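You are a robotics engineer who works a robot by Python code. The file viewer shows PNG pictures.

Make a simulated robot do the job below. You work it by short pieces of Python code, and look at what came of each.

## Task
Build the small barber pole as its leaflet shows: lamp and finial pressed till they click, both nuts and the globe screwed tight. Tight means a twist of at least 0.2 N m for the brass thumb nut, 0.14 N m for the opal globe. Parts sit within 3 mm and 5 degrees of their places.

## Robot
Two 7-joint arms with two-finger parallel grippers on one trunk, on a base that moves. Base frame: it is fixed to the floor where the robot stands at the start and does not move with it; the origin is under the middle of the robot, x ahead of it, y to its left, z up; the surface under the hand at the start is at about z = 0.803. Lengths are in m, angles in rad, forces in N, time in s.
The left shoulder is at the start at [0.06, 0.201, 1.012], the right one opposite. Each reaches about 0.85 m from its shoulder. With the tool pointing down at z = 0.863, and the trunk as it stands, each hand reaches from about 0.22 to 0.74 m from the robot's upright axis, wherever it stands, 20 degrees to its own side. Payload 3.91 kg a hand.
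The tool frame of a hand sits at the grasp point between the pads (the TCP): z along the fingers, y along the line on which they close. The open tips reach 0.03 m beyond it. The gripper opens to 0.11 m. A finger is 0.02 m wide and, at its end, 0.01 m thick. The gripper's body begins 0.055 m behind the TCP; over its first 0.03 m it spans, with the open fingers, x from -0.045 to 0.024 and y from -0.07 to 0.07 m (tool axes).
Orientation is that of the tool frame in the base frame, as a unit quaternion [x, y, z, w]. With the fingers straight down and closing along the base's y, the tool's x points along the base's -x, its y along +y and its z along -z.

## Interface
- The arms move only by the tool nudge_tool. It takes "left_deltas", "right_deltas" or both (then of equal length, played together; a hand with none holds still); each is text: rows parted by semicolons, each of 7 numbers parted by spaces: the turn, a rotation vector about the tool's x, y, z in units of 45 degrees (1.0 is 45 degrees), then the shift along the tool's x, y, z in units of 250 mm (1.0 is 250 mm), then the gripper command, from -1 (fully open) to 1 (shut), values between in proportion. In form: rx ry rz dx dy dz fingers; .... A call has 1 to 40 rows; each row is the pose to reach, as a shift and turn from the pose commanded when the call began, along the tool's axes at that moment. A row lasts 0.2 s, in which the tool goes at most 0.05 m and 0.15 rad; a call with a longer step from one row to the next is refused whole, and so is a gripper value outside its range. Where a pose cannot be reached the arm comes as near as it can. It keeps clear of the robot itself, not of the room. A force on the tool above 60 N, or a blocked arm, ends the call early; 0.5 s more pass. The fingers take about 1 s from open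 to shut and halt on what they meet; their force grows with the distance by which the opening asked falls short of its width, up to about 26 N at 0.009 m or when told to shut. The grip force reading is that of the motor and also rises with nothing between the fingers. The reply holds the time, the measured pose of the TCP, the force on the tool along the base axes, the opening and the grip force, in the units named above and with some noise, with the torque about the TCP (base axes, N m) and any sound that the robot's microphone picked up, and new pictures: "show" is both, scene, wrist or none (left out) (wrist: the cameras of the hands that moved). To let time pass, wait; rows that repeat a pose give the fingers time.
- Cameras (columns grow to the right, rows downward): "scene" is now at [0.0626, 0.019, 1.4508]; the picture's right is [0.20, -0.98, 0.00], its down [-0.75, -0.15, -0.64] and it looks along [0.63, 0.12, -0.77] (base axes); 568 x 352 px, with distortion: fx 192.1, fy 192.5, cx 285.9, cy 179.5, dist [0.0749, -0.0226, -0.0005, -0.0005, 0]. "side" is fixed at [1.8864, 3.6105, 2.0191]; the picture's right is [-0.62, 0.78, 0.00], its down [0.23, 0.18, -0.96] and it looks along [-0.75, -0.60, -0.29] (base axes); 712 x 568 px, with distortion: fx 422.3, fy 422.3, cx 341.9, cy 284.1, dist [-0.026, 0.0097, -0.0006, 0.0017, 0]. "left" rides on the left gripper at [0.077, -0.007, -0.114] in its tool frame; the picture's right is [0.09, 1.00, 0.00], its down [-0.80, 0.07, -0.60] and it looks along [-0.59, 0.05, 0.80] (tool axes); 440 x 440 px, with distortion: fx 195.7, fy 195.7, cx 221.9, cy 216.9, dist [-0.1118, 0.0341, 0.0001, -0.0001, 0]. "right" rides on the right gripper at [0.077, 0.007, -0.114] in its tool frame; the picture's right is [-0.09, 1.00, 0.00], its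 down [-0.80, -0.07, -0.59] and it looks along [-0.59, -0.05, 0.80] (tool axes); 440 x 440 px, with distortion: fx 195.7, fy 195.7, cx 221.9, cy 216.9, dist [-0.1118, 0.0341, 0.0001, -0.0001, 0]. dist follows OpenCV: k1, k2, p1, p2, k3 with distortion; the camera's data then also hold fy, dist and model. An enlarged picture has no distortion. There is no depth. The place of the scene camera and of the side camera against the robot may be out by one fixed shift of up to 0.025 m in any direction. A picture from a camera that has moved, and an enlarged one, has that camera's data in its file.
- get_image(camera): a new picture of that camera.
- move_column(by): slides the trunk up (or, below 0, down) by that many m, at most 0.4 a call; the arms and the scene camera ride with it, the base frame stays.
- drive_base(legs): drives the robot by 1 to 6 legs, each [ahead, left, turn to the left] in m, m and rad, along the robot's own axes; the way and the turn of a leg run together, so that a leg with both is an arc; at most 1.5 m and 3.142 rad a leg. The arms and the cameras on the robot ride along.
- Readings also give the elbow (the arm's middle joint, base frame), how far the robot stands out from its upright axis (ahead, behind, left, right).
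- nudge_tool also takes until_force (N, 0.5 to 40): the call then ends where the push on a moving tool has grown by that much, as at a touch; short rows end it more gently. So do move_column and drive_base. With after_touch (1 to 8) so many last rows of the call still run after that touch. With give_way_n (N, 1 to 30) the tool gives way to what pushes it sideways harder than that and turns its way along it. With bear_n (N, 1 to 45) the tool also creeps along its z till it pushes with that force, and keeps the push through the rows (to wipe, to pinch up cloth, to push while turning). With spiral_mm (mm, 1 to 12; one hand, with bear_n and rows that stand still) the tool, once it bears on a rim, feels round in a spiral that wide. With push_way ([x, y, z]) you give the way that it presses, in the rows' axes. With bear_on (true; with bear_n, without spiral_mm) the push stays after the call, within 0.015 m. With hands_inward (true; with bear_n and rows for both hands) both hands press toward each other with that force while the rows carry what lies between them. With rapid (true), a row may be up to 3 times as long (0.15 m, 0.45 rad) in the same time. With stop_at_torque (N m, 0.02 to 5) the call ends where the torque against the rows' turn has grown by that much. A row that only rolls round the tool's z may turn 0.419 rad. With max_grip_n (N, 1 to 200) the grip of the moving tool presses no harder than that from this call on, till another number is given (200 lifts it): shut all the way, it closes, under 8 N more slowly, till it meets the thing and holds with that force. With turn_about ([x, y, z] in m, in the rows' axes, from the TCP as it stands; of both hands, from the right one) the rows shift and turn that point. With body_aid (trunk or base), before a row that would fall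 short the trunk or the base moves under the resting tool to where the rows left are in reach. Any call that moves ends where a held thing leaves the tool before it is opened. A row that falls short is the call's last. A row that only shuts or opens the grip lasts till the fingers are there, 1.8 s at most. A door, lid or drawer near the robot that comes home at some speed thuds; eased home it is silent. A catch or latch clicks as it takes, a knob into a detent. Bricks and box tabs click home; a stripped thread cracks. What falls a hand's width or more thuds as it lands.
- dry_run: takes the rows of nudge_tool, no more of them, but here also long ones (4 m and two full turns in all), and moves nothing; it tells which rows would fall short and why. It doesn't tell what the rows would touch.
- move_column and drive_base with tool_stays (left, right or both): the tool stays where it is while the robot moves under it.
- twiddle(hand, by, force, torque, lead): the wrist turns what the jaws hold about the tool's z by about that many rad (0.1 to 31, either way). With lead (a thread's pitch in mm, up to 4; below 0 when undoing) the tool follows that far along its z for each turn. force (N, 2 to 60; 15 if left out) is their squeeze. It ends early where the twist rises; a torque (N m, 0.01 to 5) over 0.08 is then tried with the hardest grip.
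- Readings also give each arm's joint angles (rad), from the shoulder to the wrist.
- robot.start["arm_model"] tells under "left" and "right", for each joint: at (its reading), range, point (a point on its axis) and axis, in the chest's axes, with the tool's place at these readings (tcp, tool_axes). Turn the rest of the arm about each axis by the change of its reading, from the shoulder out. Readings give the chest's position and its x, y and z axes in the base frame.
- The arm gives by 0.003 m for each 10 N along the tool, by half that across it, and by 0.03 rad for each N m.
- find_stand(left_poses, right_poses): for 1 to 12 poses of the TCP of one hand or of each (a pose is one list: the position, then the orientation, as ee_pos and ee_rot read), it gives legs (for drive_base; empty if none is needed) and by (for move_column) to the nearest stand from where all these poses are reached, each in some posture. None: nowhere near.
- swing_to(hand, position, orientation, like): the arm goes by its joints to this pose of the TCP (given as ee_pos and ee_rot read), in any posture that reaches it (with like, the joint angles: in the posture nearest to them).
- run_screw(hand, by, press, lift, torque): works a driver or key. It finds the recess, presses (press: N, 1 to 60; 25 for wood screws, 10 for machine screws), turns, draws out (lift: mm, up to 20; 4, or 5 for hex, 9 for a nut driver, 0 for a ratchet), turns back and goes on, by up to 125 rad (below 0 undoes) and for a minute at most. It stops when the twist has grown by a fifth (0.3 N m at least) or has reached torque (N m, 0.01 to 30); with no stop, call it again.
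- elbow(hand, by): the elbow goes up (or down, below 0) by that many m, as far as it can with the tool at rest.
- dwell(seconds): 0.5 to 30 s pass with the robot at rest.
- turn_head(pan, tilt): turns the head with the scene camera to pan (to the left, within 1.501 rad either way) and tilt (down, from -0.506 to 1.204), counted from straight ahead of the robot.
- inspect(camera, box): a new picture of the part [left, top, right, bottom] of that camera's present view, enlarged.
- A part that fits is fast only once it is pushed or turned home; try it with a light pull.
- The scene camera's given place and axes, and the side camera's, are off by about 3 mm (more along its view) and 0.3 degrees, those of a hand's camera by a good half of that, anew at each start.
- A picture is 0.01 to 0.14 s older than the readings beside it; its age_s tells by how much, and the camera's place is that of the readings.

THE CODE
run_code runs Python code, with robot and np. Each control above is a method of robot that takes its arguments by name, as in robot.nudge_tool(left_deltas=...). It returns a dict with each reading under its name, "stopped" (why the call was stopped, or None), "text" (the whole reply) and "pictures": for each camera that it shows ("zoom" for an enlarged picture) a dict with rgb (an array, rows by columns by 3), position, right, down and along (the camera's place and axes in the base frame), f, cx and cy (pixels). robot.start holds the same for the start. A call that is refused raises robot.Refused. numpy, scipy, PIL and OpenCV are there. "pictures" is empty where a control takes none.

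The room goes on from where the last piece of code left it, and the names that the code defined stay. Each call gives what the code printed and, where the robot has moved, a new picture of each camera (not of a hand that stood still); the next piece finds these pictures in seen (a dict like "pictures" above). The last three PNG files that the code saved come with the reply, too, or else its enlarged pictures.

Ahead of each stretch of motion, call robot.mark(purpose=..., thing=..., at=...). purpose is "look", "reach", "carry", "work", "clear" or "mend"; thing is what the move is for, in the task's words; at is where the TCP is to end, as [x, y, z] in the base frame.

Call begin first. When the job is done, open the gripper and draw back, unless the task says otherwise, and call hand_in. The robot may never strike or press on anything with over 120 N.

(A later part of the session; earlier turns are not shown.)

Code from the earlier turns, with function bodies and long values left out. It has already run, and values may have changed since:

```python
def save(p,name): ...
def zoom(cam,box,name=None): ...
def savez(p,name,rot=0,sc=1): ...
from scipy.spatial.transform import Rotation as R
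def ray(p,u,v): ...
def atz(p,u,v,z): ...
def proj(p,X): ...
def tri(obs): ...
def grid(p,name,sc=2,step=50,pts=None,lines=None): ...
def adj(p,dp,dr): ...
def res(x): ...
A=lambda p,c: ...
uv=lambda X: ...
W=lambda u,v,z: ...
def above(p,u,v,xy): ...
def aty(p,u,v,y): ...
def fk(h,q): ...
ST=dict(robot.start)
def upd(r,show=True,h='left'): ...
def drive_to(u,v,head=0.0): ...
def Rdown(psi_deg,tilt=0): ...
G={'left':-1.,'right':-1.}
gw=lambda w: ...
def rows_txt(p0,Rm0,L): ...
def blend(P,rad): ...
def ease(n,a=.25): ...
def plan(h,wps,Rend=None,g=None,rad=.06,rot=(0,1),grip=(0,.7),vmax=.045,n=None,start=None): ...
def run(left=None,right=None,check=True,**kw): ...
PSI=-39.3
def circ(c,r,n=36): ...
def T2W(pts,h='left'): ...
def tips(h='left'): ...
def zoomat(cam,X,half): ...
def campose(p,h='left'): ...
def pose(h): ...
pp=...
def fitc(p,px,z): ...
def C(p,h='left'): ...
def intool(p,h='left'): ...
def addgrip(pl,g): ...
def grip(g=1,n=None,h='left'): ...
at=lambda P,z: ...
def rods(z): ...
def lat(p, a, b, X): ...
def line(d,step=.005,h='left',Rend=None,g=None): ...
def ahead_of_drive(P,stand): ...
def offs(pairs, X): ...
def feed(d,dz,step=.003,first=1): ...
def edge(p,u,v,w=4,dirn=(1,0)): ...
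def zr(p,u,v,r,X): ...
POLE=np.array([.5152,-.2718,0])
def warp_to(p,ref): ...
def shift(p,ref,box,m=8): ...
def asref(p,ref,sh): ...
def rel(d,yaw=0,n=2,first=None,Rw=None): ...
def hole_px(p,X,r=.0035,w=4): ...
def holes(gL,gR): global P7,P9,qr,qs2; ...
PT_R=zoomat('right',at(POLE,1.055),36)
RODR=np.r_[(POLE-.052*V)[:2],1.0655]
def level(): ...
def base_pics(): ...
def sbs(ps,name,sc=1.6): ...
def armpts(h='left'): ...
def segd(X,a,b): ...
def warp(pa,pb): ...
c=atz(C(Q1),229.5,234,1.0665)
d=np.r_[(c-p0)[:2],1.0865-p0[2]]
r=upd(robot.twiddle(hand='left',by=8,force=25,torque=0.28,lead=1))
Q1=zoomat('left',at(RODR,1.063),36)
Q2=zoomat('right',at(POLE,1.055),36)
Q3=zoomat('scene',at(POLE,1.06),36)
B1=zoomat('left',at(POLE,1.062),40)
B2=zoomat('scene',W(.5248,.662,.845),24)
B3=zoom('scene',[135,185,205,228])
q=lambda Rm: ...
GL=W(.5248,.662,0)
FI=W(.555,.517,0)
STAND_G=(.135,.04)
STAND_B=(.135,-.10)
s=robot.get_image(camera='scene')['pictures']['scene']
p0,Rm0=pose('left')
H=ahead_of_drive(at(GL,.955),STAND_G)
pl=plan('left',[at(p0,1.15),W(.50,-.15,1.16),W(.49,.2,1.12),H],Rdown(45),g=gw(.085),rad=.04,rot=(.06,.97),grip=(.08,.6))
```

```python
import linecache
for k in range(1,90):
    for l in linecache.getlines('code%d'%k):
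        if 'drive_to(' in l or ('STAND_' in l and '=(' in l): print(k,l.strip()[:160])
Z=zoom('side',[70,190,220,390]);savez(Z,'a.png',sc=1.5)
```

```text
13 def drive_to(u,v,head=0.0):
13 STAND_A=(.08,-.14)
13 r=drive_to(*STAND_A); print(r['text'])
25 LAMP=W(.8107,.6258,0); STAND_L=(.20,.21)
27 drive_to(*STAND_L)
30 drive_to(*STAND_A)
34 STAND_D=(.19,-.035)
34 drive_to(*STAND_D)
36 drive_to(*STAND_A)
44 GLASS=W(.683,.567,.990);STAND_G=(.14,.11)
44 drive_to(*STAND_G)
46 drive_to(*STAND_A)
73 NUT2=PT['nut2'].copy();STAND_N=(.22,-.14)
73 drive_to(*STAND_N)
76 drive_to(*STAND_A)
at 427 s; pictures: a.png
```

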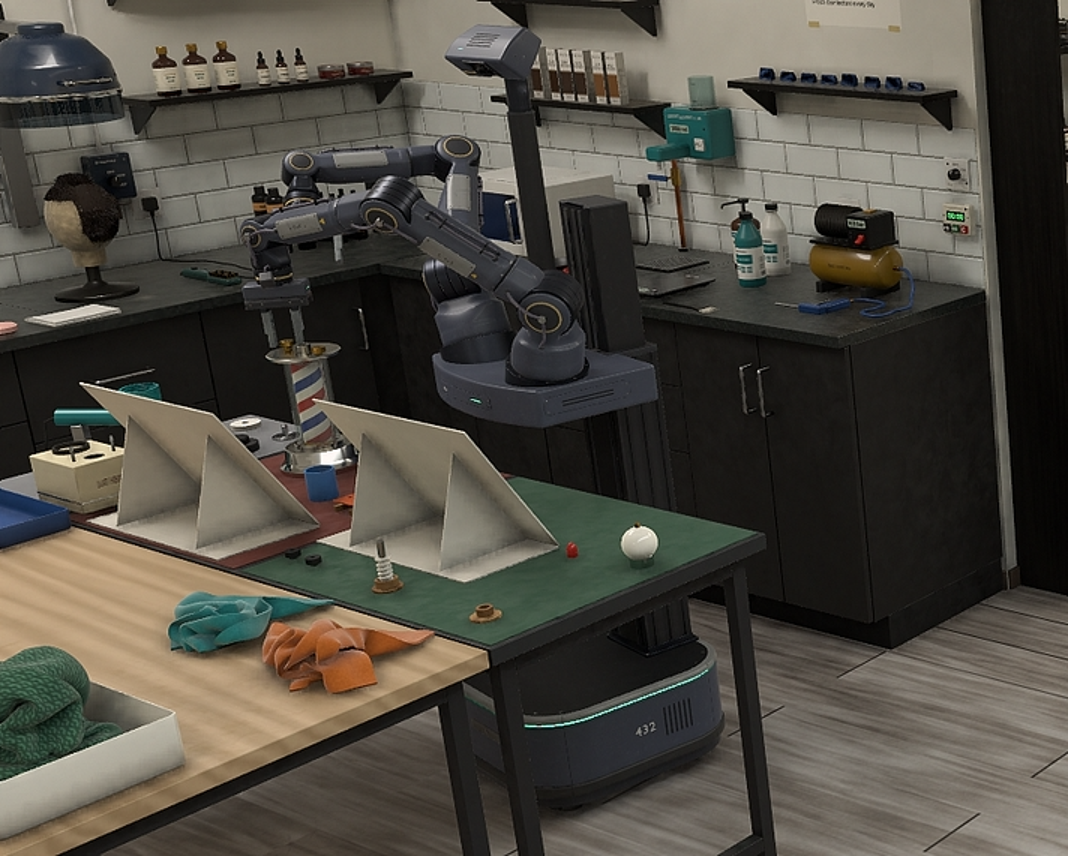

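```python
run(pl);drive_to(*STAND_G)
G1=zoomat('left',at(GL,.85),60);G2=zoomat('scene',at(GL,.86),30);G3=zoomat('side',at(GL,.87),25)
pp=[at(GL,z) for z in(.884,.846,.805)]
grid(C(G1),'a.png',2,pts=pp);grid(A(G2,0),'b.png',2,pts=pp+list(tips()));grid(A(G3,1),'c.png',1.5,pts=pp+list(tips()))
print(pose('left'))
```

```text
t 434.4 stop None uvz [0.4708 0.4813 0.9548] F [0.2, -0.1, 0.3] T [-0.01, 0.0, -0.02] w 0.0838 gf 0.0 chest z 1.1372 {"left joints allow a turn about the tool's z of": [2.793, -4.014]}
Traceback (most recent call last):
  File "code92", line 1, in <module>
    run(pl);drive_to(*STAND_G)
            ~~~~~~~~^^^^^^^^^^
  File "code13", line 13, in drive_to
    P=W(u,v,0);c=np.array(ST['chest position']);ax=np.array(ST['chest axes'])[0];th=np.arctan2(ax[1],ax[0])
  File "code11", line 3, in <lambda>
    uv=lambda X:np.array([X@U,X@V,X[2]]); W=lambda u,v,z:u*U+v*V+z*Z
                                                                 ~^~
TypeError: unsupported operand type(s) for *: 'int' and 'dict'
at 434 s; pictures: scene, left, side
```

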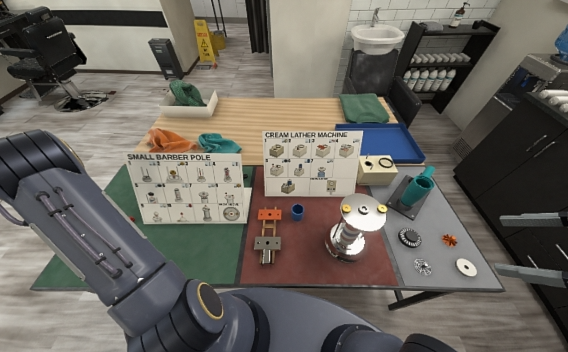

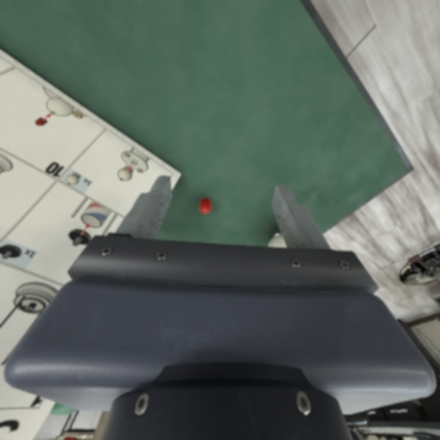

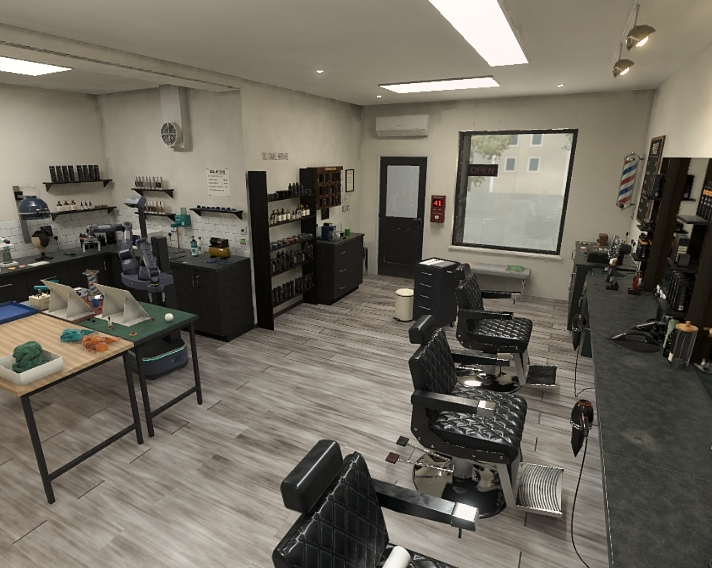

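```python
Z=np.array([0,0,1.])
F1=zoomat('left',at(FI,.818),36)
drive_to(*STAND_G)
G1=zoomat('left',at(GL,.85),60);G2=zoomat('scene',at(GL,.86),30);G3=zoomat('side',at(GL,.87),25);F2=zoomat('left',at(FI,.818),36)
pp=[at(GL,z) for z in(.884,.846,.805)]
grid(C(G1),'a.png',2,pts=pp);grid(A(G2,0),'b.png',2,pts=pp+list(tips()));sbs([F1,F2],'c.png',2)
print(pose('left'))
```

```text
t 436.2 stop None uvz [0.5268 0.6614 0.9529] F [0.1, -0.4, -0.3] T [-0.03, 0.0, -0.02] w 0.0838 gf 0.1 chest z 1.1361 {}
base [0.124, 0.0696, -0.012] chest uv [0.136  0.0431 1.1361] [1.0, -0.0093, -0.0008]
(array([0.3962, 0.7464, 0.9532]), array([[-0.7092, -0.705 ,  0.0025],
       [-0.705 ,  0.7092,  0.0007],
       [-0.0023, -0.0013, -1.    ]]))
at 436 s; pictures: scene, right, left, side, a.png, b.png, c.png
```

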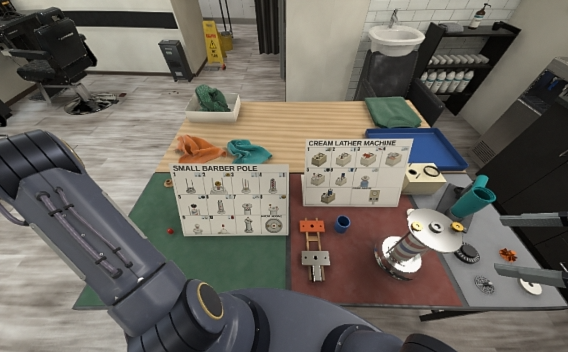

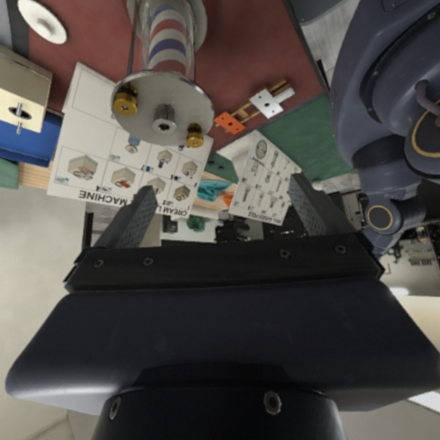

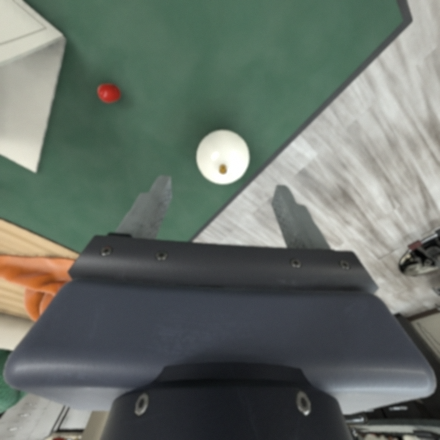

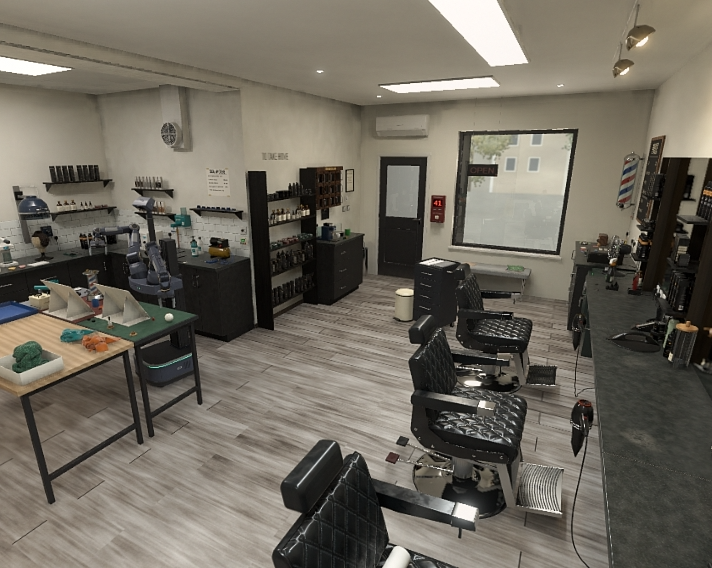

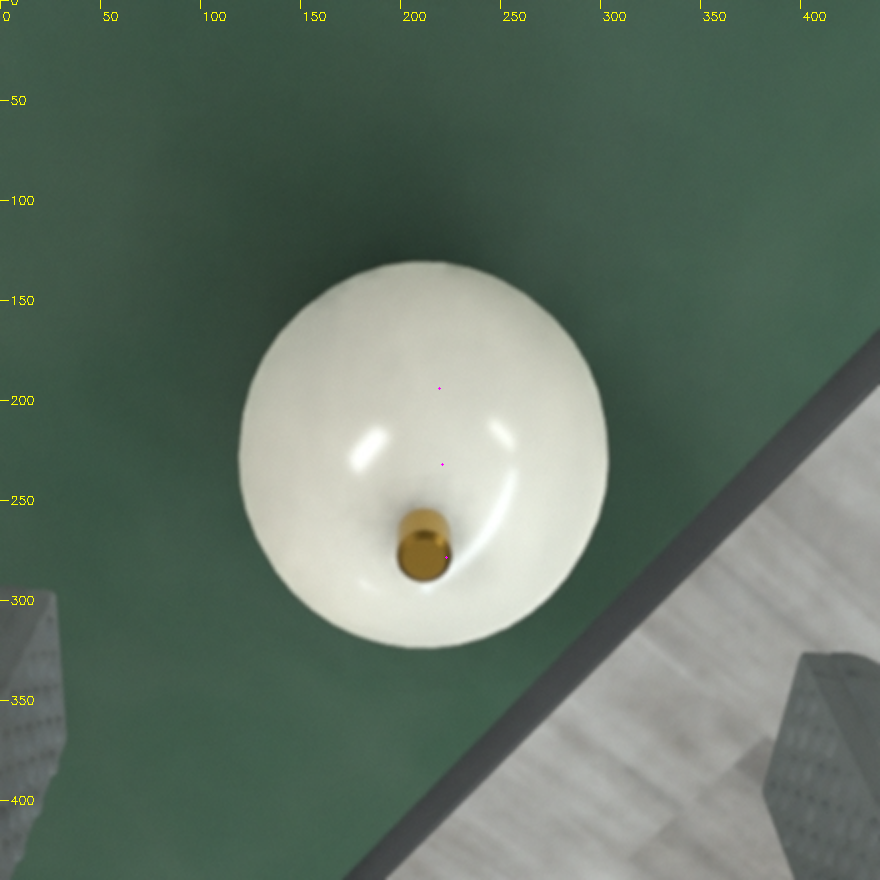

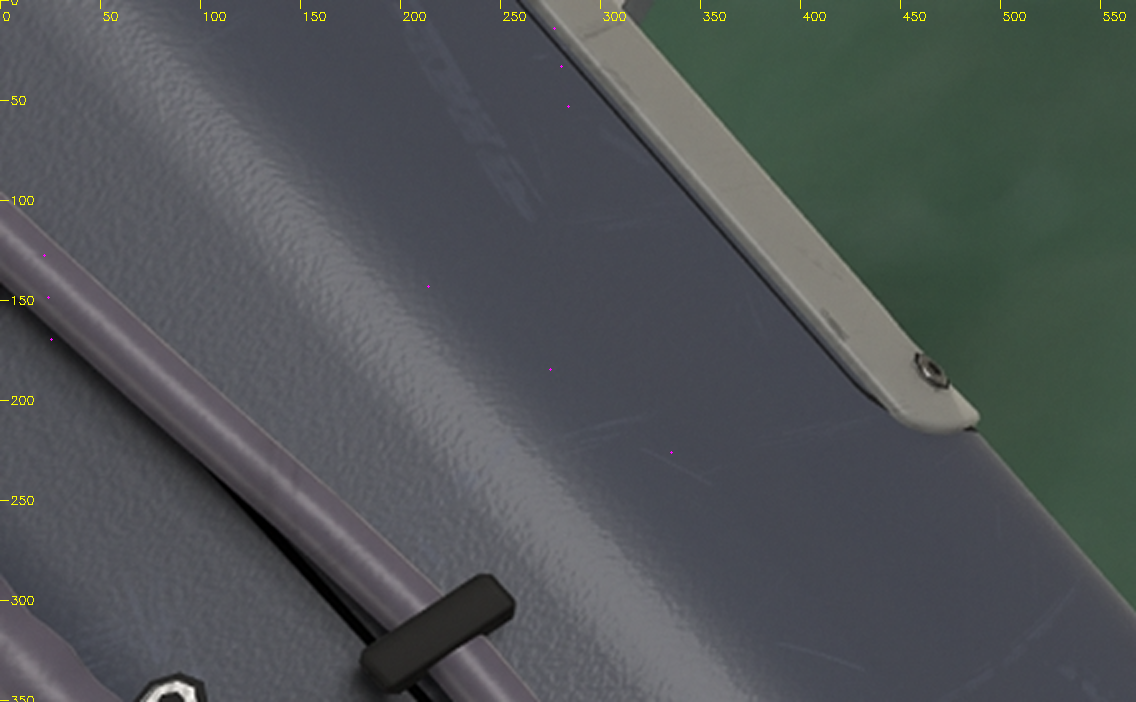

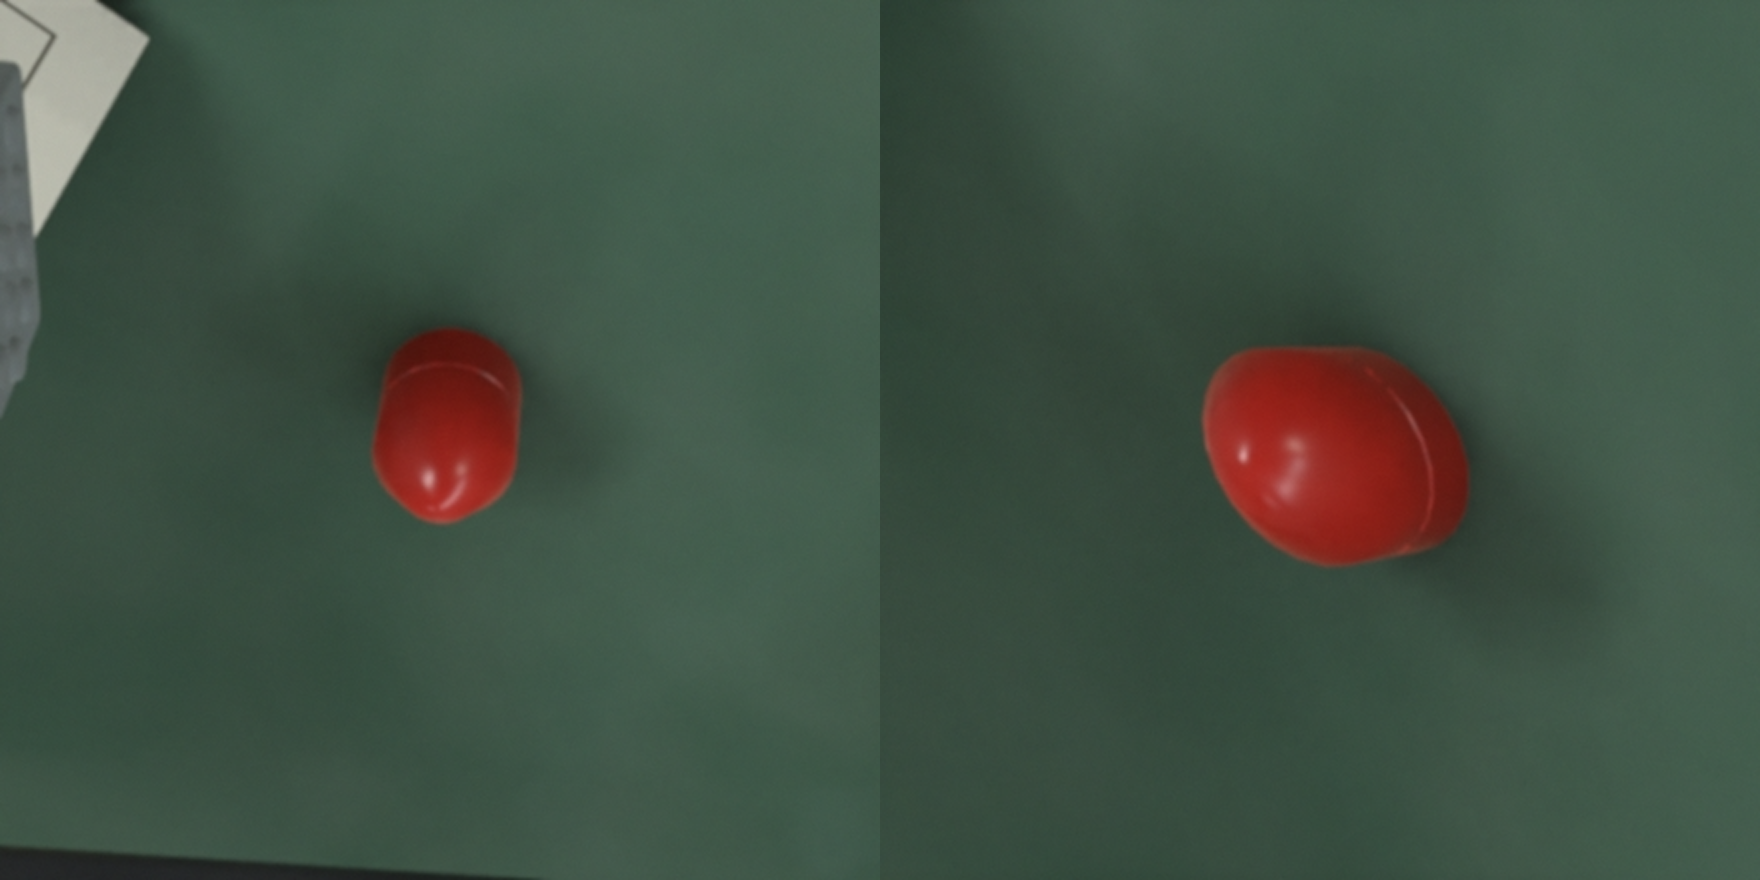

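```python
def cone(p,px):
    D_=np.array([ray(p,*k)[1] for k in px]);D_/=np.linalg.norm(D_,axis=1)[:,None]
    a=np.linalg.lstsq(D_,np.ones(len(D_)),rcond=None)[0];n=np.linalg.norm(a);an=np.arccos(np.clip(D_@(a/n),-1,1))
    return np.array(ray(p,*px[0])[0]),a/n,an.mean(),an.std()
def ring(p,c,rx,ry,angs,w=6):
    return [edge(p,c[0]+rx*np.cos(a),c[1]+ry*np.sin(a),w,(np.cos(a),np.sin(a))) for a in np.radians(angs)]
o,dd,al,sd=cone(C(G1),ring(G1,(211.5,227),92.5,97,range(0,360,15)));print(al,sd)
for z in(.843,.846,.849):
    t_=(z-o[2])/dd[2];print(z,o+t_*dd,t_*np.sin(al))
o2,d2,al2,sd2=cone(A(B2,0),[(120.5,172),(135,128),(200,83),(265,70),(325,83),(363,116),(371,145),(150,230),(230,252),(190,247),(128,205)]);print(al2,sd2)
M_=np.array([dd,-d2]).T;tt=np.linalg.lstsq(M_,o2-o,rcond=None)[0];print(o+tt[0]*dd,o2+tt[1]*d2,tt[0]*np.sin(al),tt[1]*np.sin(al2))
print('pin',atz(C(G1),212,277.5,.884))
grid(A(G3,1),'c.png',1.5,pts=pp+list(tips()))
```

```text
0.12867251443783118 0.00023289353945862682
0.843 [0.3963 0.7462 0.843 ] 0.03051798381826778
0.846 [0.3956 0.7454 0.846 ] 0.03010962099036624
0.849 [0.3949 0.7445 0.849 ] 0.029701258162464703
0.026467544530868834 0.00012846172711015406
[0.3951 0.7447 0.8485] [0.3928 0.7449 0.848 ] 0.029774386113865837 0.02988224517041327
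pin [0.3955 0.7455 0.884 ]
at 436 s; pictures: c.png
```

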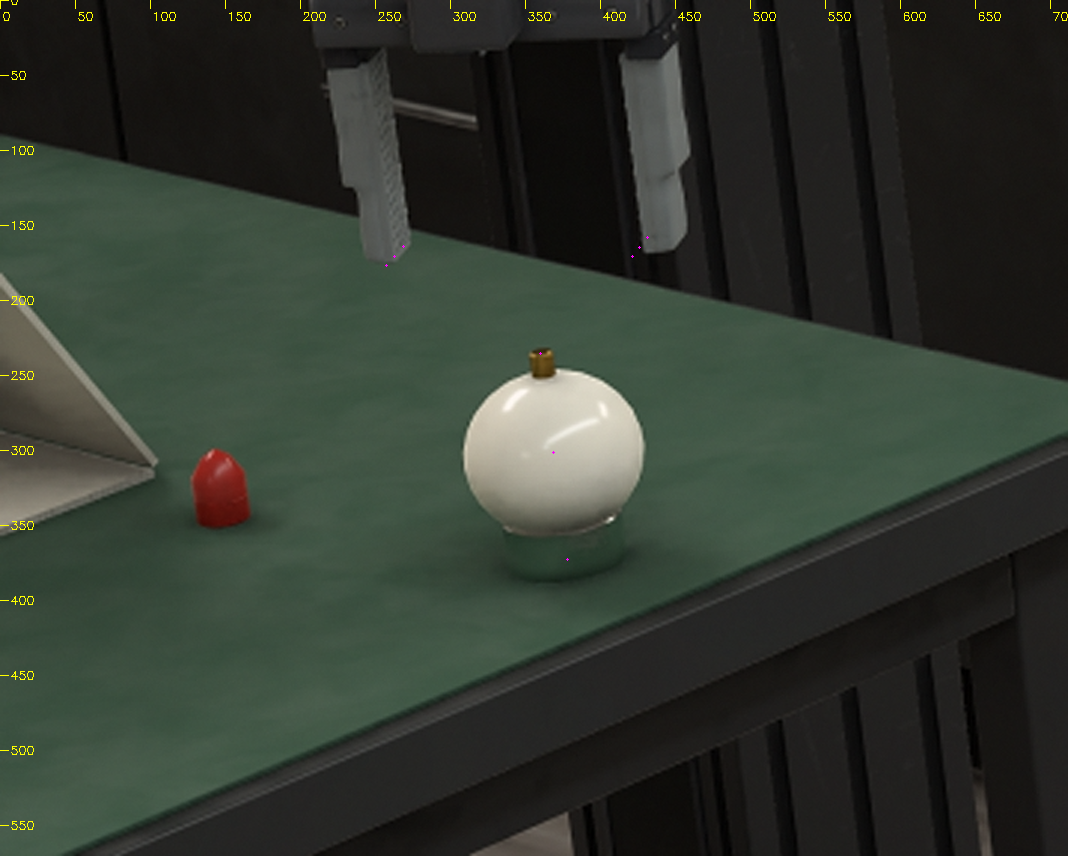

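```python
GL=np.array([.3955,.7453,0])
robot.mark(purpose='reach',thing='opal globe',at=[.3955,.7453,.8615])
run(plan('left',[at(GL,.92),at(GL,.8615)],Rdown(45),g=gw(.076),vmax=.03))
G4=zoomat('left',at(GL,.8465),60)
p0,Rm0=pose('left');print(p0,Rm0)
grid(C(G4),'a.png',2,pts=[at(p0,.8465),at(p0,.884)])
```

```text
t 437.6 stop None uvz [0.5264 0.661  0.862 ] F [-0.9, -0.3, -0.6] T [0.01, -0.01, 0.02] w 0.0772 gf 0.1 chest z 1.1367 {"left joints allow a turn about the tool's z of": [3.142, -4.014]}
[0.3946 0.7469 0.8627] [[-0.7091 -0.7051  0.0001]
 [-0.7051  0.7091  0.0014]
 [-0.001   0.0009 -1.    ]]
at 438 s; pictures: scene, left, side, a.png
```

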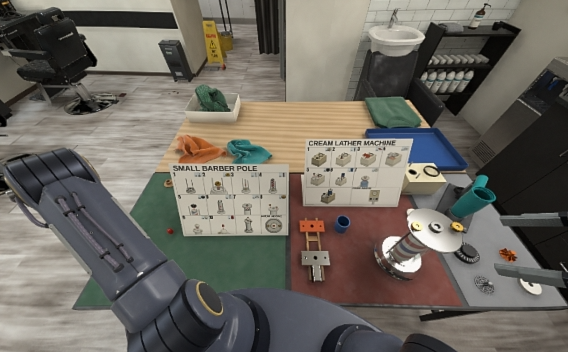

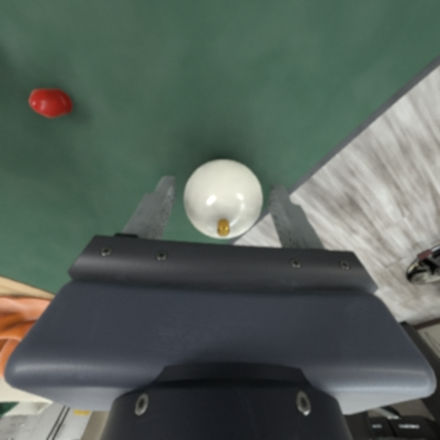

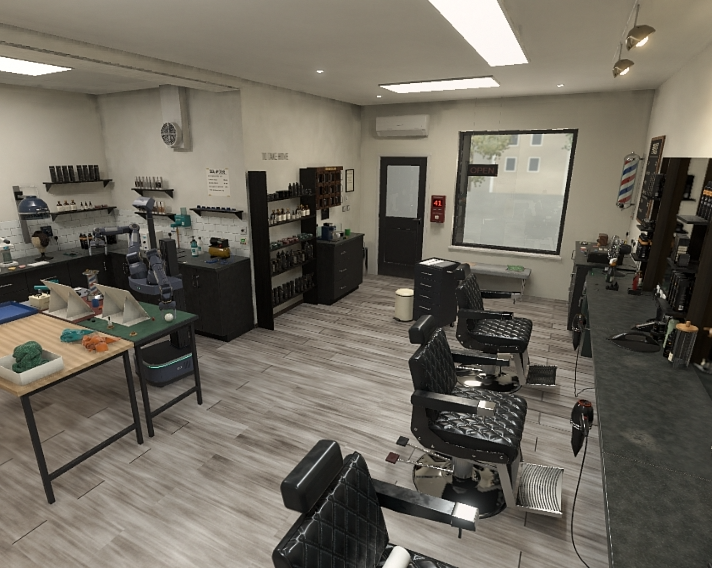

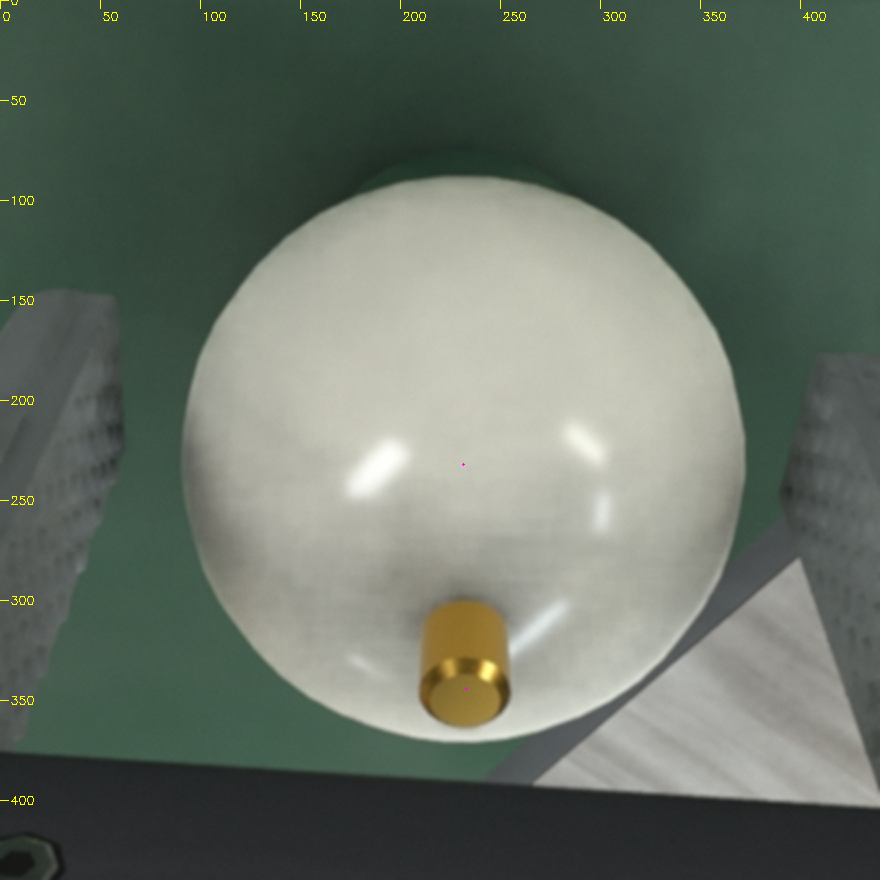

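```python
def gfit(p,c=(231.5,229.5),rx=141,ry=142,angs=list(range(20,70,10))+list(range(110,170,10))+list(range(200,250,10))+list(range(290,350,10))):
    o,dd,al,sd=cone(intool(p),ring(p,c,rx,ry,angs,10));return o+dd*.03/np.sin(al),sd
print(gfit(G4));F3=zoomat('left',at(FI,.818),40)
grip(1,15)
G5=zoomat('left',at(GL,.8465),60);print(gfit(G5))
sbs([G4,G5],'a.png',2)
```

```text
(array([ 0.0004, -0.0002,  0.0156]), np.float64(0.00035291153324750477))
t 439.8 stop None uvz [0.5252 0.6609 0.8612] F [-0.2, -0.2, 0.0] T [-0.01, 0.04, 0.01] w 0.058 gf 15.0 chest z 1.1367 {'left_mean force': [-0.13, -0.19, 0.01], 'right_mean force': [-0.1, -0.07, 0.11], "left joints allow a turn about the tool's z of": [3.142, -4.014]}
(array([0.0004, 0.    , 0.0147]), np.float64(0.003143684211704167))
at 440 s; pictures: scene, left, side, a.png
```

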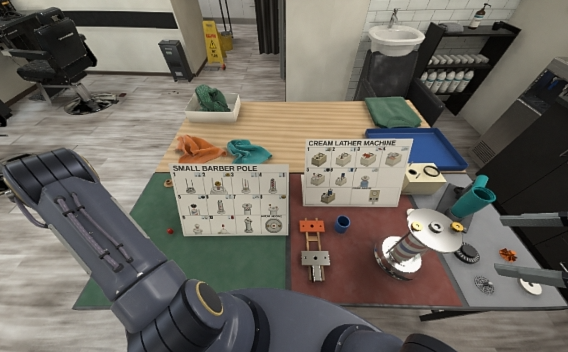

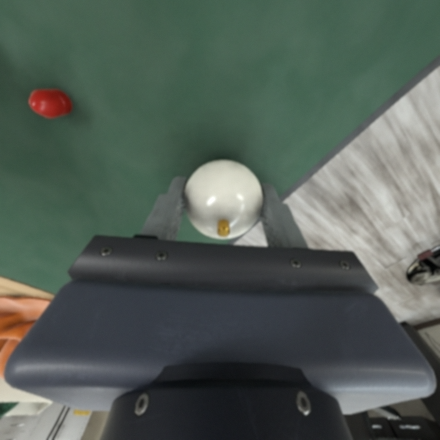

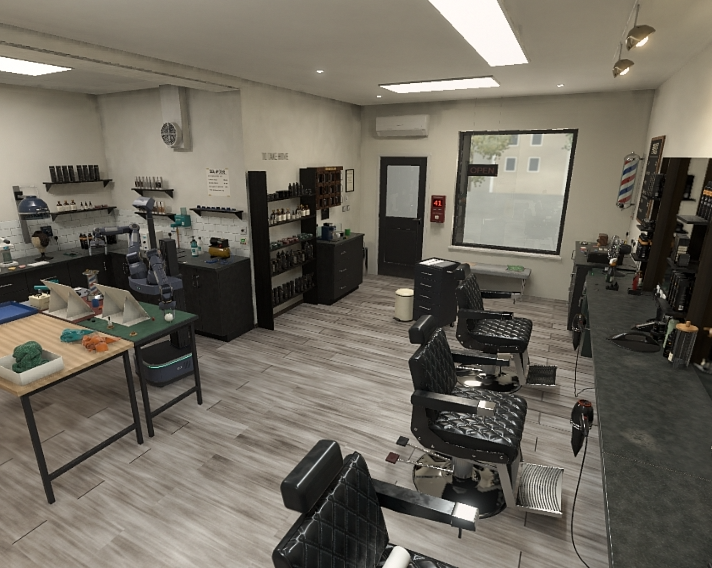

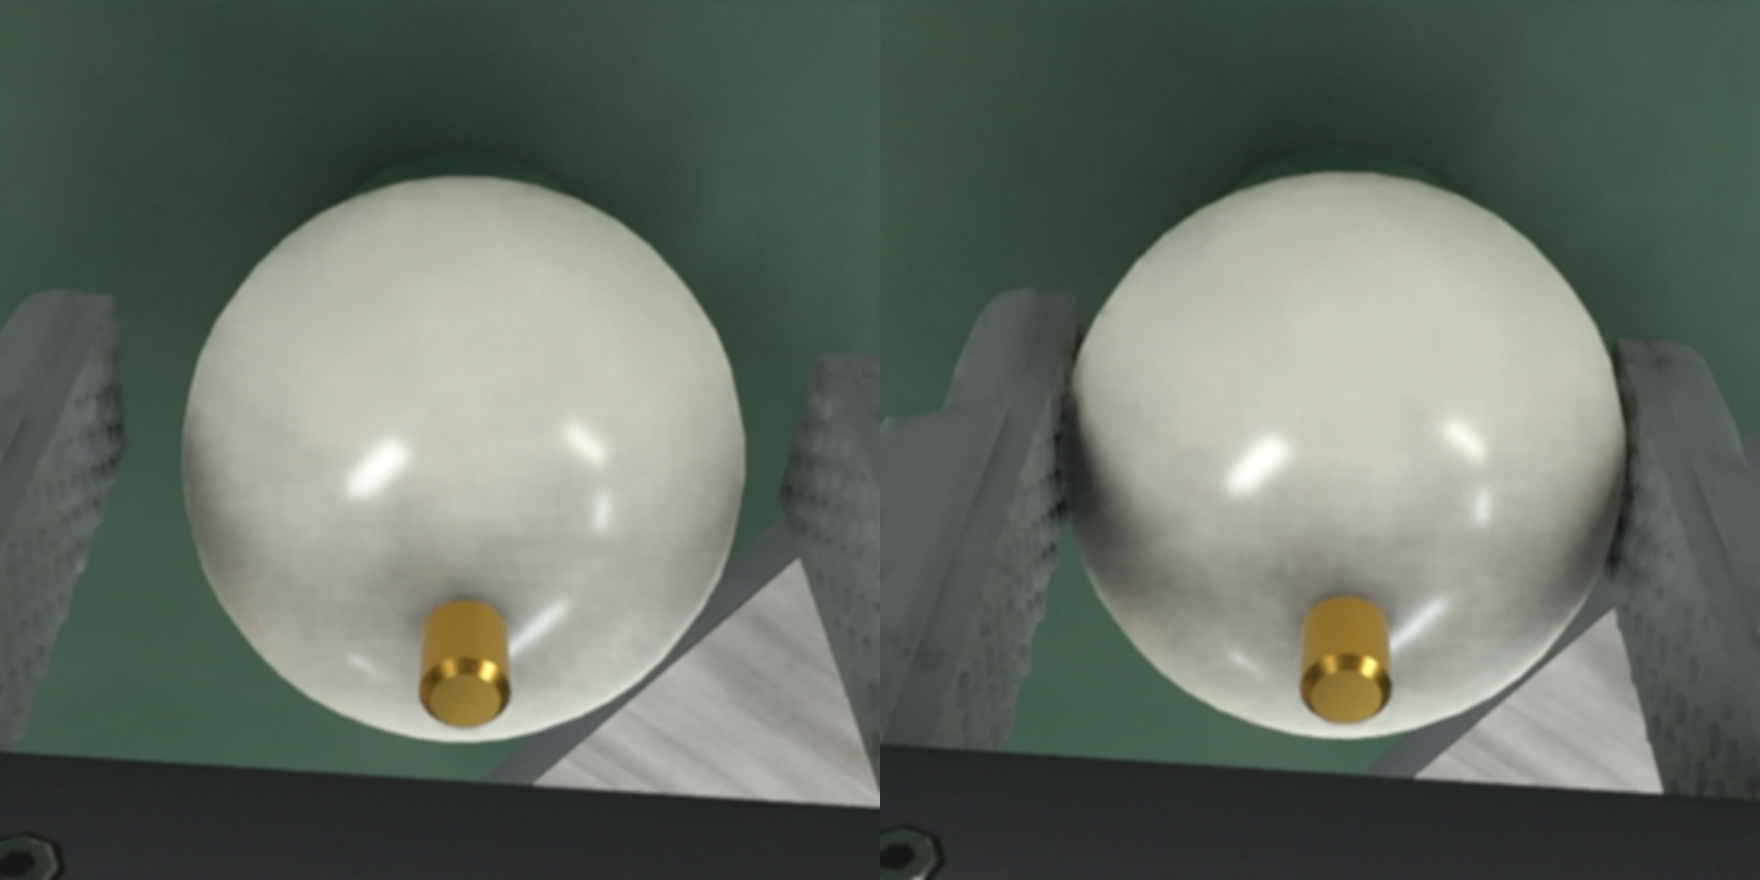

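```python
p0,Rm0=pose('left');HH=ahead_of_drive(at(POLE,1.145),STAND_B);print(uv(HH))
robot.mark(purpose='carry',thing='opal globe',at=[float(POLE[0]),float(POLE[1]),1.113])
run(plan('left',[at(p0,.98),W(.48,.35,1.10),W(.47,0,1.145),HH],Rdown(PSI),rad=.07,rot=(.08,.97)))
drive_to(*STAND_B)
def look3(z=1.08):
    global Q1,Q2,Q3
    Q1=zoomat('left',at(POLE,z+.01),60);Q2=zoomat('right',at(POLE,z+.015),48);Q3=zoomat('scene',at(POLE,z),36)
    p0,Rm0=pose('left');print(p0,Rm0[:,2])
    grid(C(Q1),'a.png',2,pts=[at(POLE,1.065),at(POLE,1.052)]);grid(Q2,'b.png',2);grid(A(Q3,0),'c.png',2)
look3()
```

```text
[ 0.4572 -0.2193  1.145 ]
t 446.3 stop None uvz [ 0.4601 -0.2227  1.1425] F [0.8, -0.3, -0.9] T [0.03, 0.02, -0.01] w 0.058 gf 14.7 chest z 1.1376 {"left joints allow a turn about the tool's z of": [3.84, -3.142]}
t 447.9 stop None uvz [ 0.4616 -0.3593  1.1424] F [0.0, -0.4, -0.4] T [-0.01, 0.01, 0.01] w 0.058 gf 15.3 chest z 1.1352 {}
base [0.1497, -0.0702, -0.003] chest uv [ 0.1367 -0.0988  1.1352] [1.0, -0.0076, -0.0011]
[ 0.5201 -0.2707  1.1437] [-0.0076  0.0003 -1.    ]
at 448 s; pictures: scene, right, left, side, a.png, b.png, c.png
```

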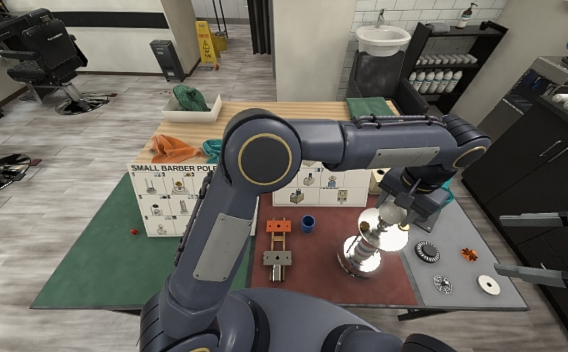

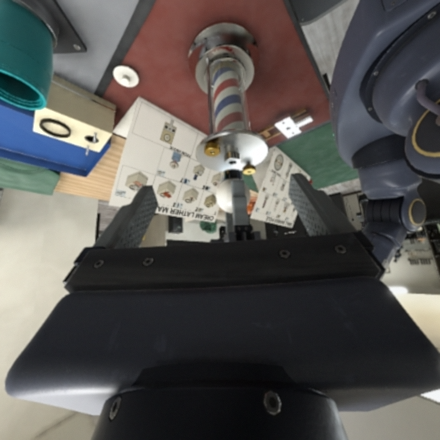

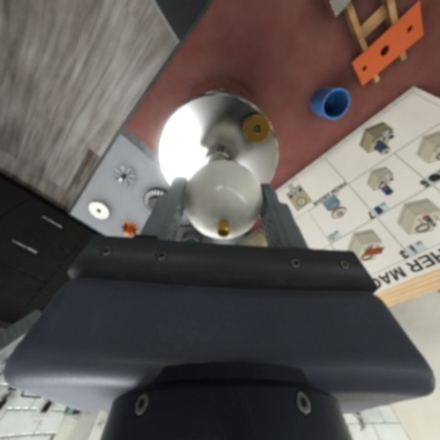

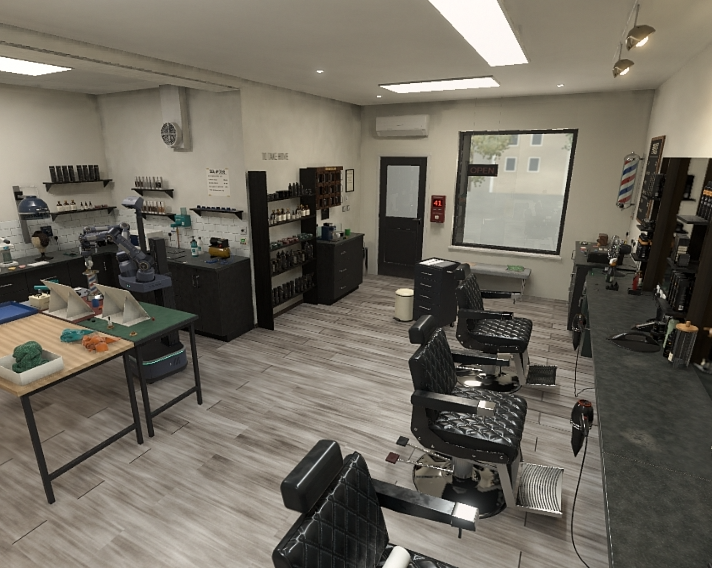

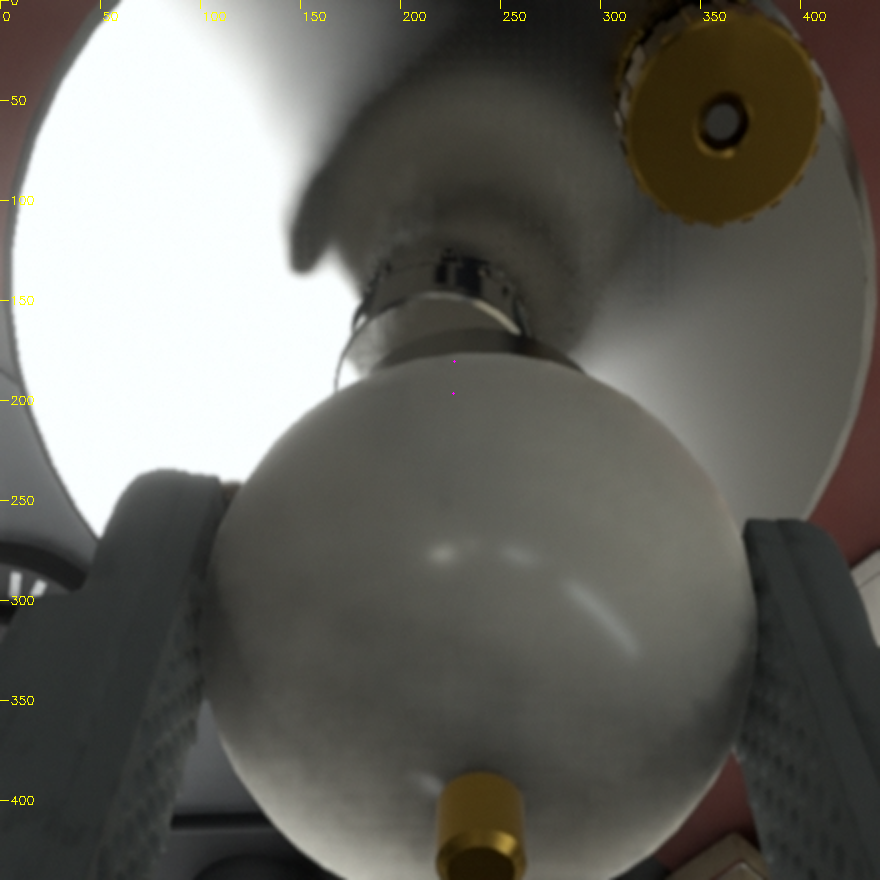

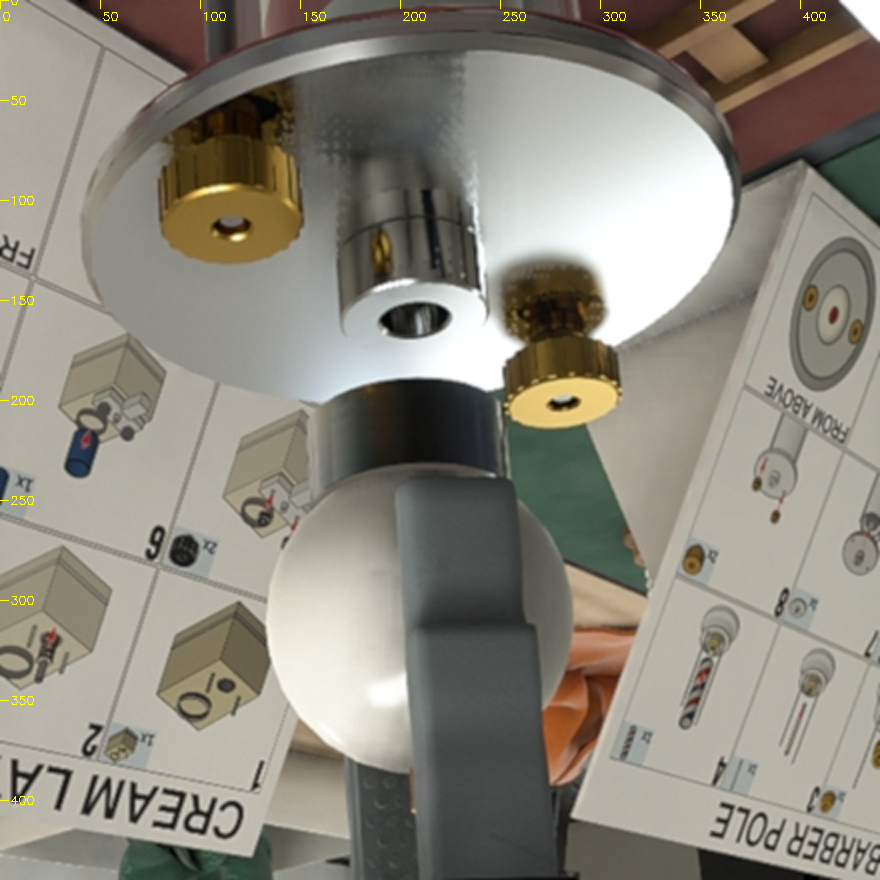

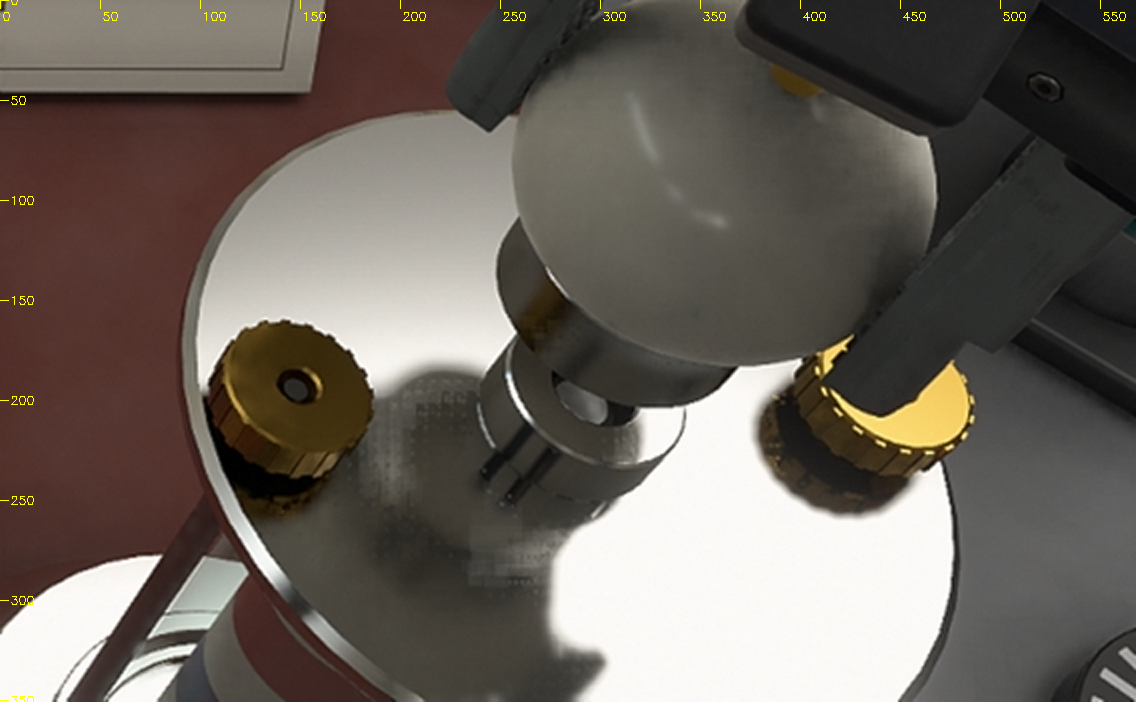

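```python
X=at(POLE,1.07)
e=lambda p,u,v,w=3:edge(p,u,v,w)
bR=(e(Q2,170.5,145),e(Q2,243.5,145));cR=(e(Q2,154.5,228),e(Q2,254.5,228));sR=(e(Q2,133.5,312),e(Q2,286,308));print(bR,cR,sR)
print('right boss',lat(Q2,*bR,X),'\n collar',lat(Q2,*cR,X),'\n sphere',lat(Q2,*sR,X),'\n hole',lat(Q2,(189.5,160),(226,160),X))
S3=A(Q3,0)
print('scene boss',lat(S3,(250,178),(336,227),X),'\n collar',lat(S3,(253,117),(363,190),X),'\n sphere',lat(S3,(272,33),(455,145),X))
L1=C(Q1);print('left boss',fitc(L1,[(168,195),(172,175),(190,155),(217,146),(240,150),(260,166)],1.065),'nut',atz(L1,361,62.5,1.0665),fitc(L1,[(312,62),(360,112),(411,57),(365,10)],1.0665))
p0,Rm0=pose('left');print('collar',p0+Rm0@[.0004,0,.0565], 'tcp',p0)
print('plate',fitc(L1,[(6,130),(17,50),(60,0),(20,215),(49,270),(438,140),(428,210),(404,260),(430,80)],1.051))
```

```text
((np.float64(168.6), np.float64(145.0)), (np.float64(242.4), np.float64(145.0))) ((np.float64(154.0), np.float64(228.0)), (np.float64(252.2), np.float64(228.0))) ((np.float64(132.0), np.float64(312.0)), (np.float64(286.0), np.float64(308.0)))
right boss (np.float64(-0.00205), np.float64(0.01485), array([-0.9013,  0.4331])) 
 collar (np.float64(-0.00555), np.float64(0.0193), array([-0.9013,  0.4331])) 
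 sphere (np.float64(-0.00576), np.float64(0.02955), array([-0.9013,  0.4331])) 
 hole (np.float64(-0.00156), np.float64(0.00731), array([-0.9013,  0.4331]))
scene boss (np.float64(-0.00078), np.float64(0.01513), array([0.5937, 0.8047])) 
 collar (np.float64(0.00529), np.float64(0.0198), array([0.5937, 0.8047])) 
 sphere (np.float64(0.00513), np.float64(0.02991), array([0.5937, 0.8047]))
left boss [ 0.5145 -0.2738  0.015 ] nut [ 0.5045 -0.2225  1.0665] [ 0.5046 -0.2225  0.0125]
collar [ 0.5194 -0.2704  1.0872] tcp [ 0.5201 -0.2707  1.1437]
plate [ 0.5145 -0.2732  0.0657]
at 448 s; pictures: none, as the robot has not moved
```

```python
run(rel([-.0052,-.0031,-.018],0,3,2))
look3(1.07)
```

```text
t 449.6 stop None uvz [ 0.4574 -0.3602  1.1255] F [-0.1, -0.9, -1.6] T [0.0, -0.02, 0.01] w 0.058 gf 15.3 chest z 1.1355 {"left joints allow a turn about the tool's z of": [3.84, -3.316]}
[ 0.516  -0.2704  1.1245] [-0.0068 -0.0012 -1.    ]
at 450 s; pictures: scene, left, side, a.png, b.png, c.png
```

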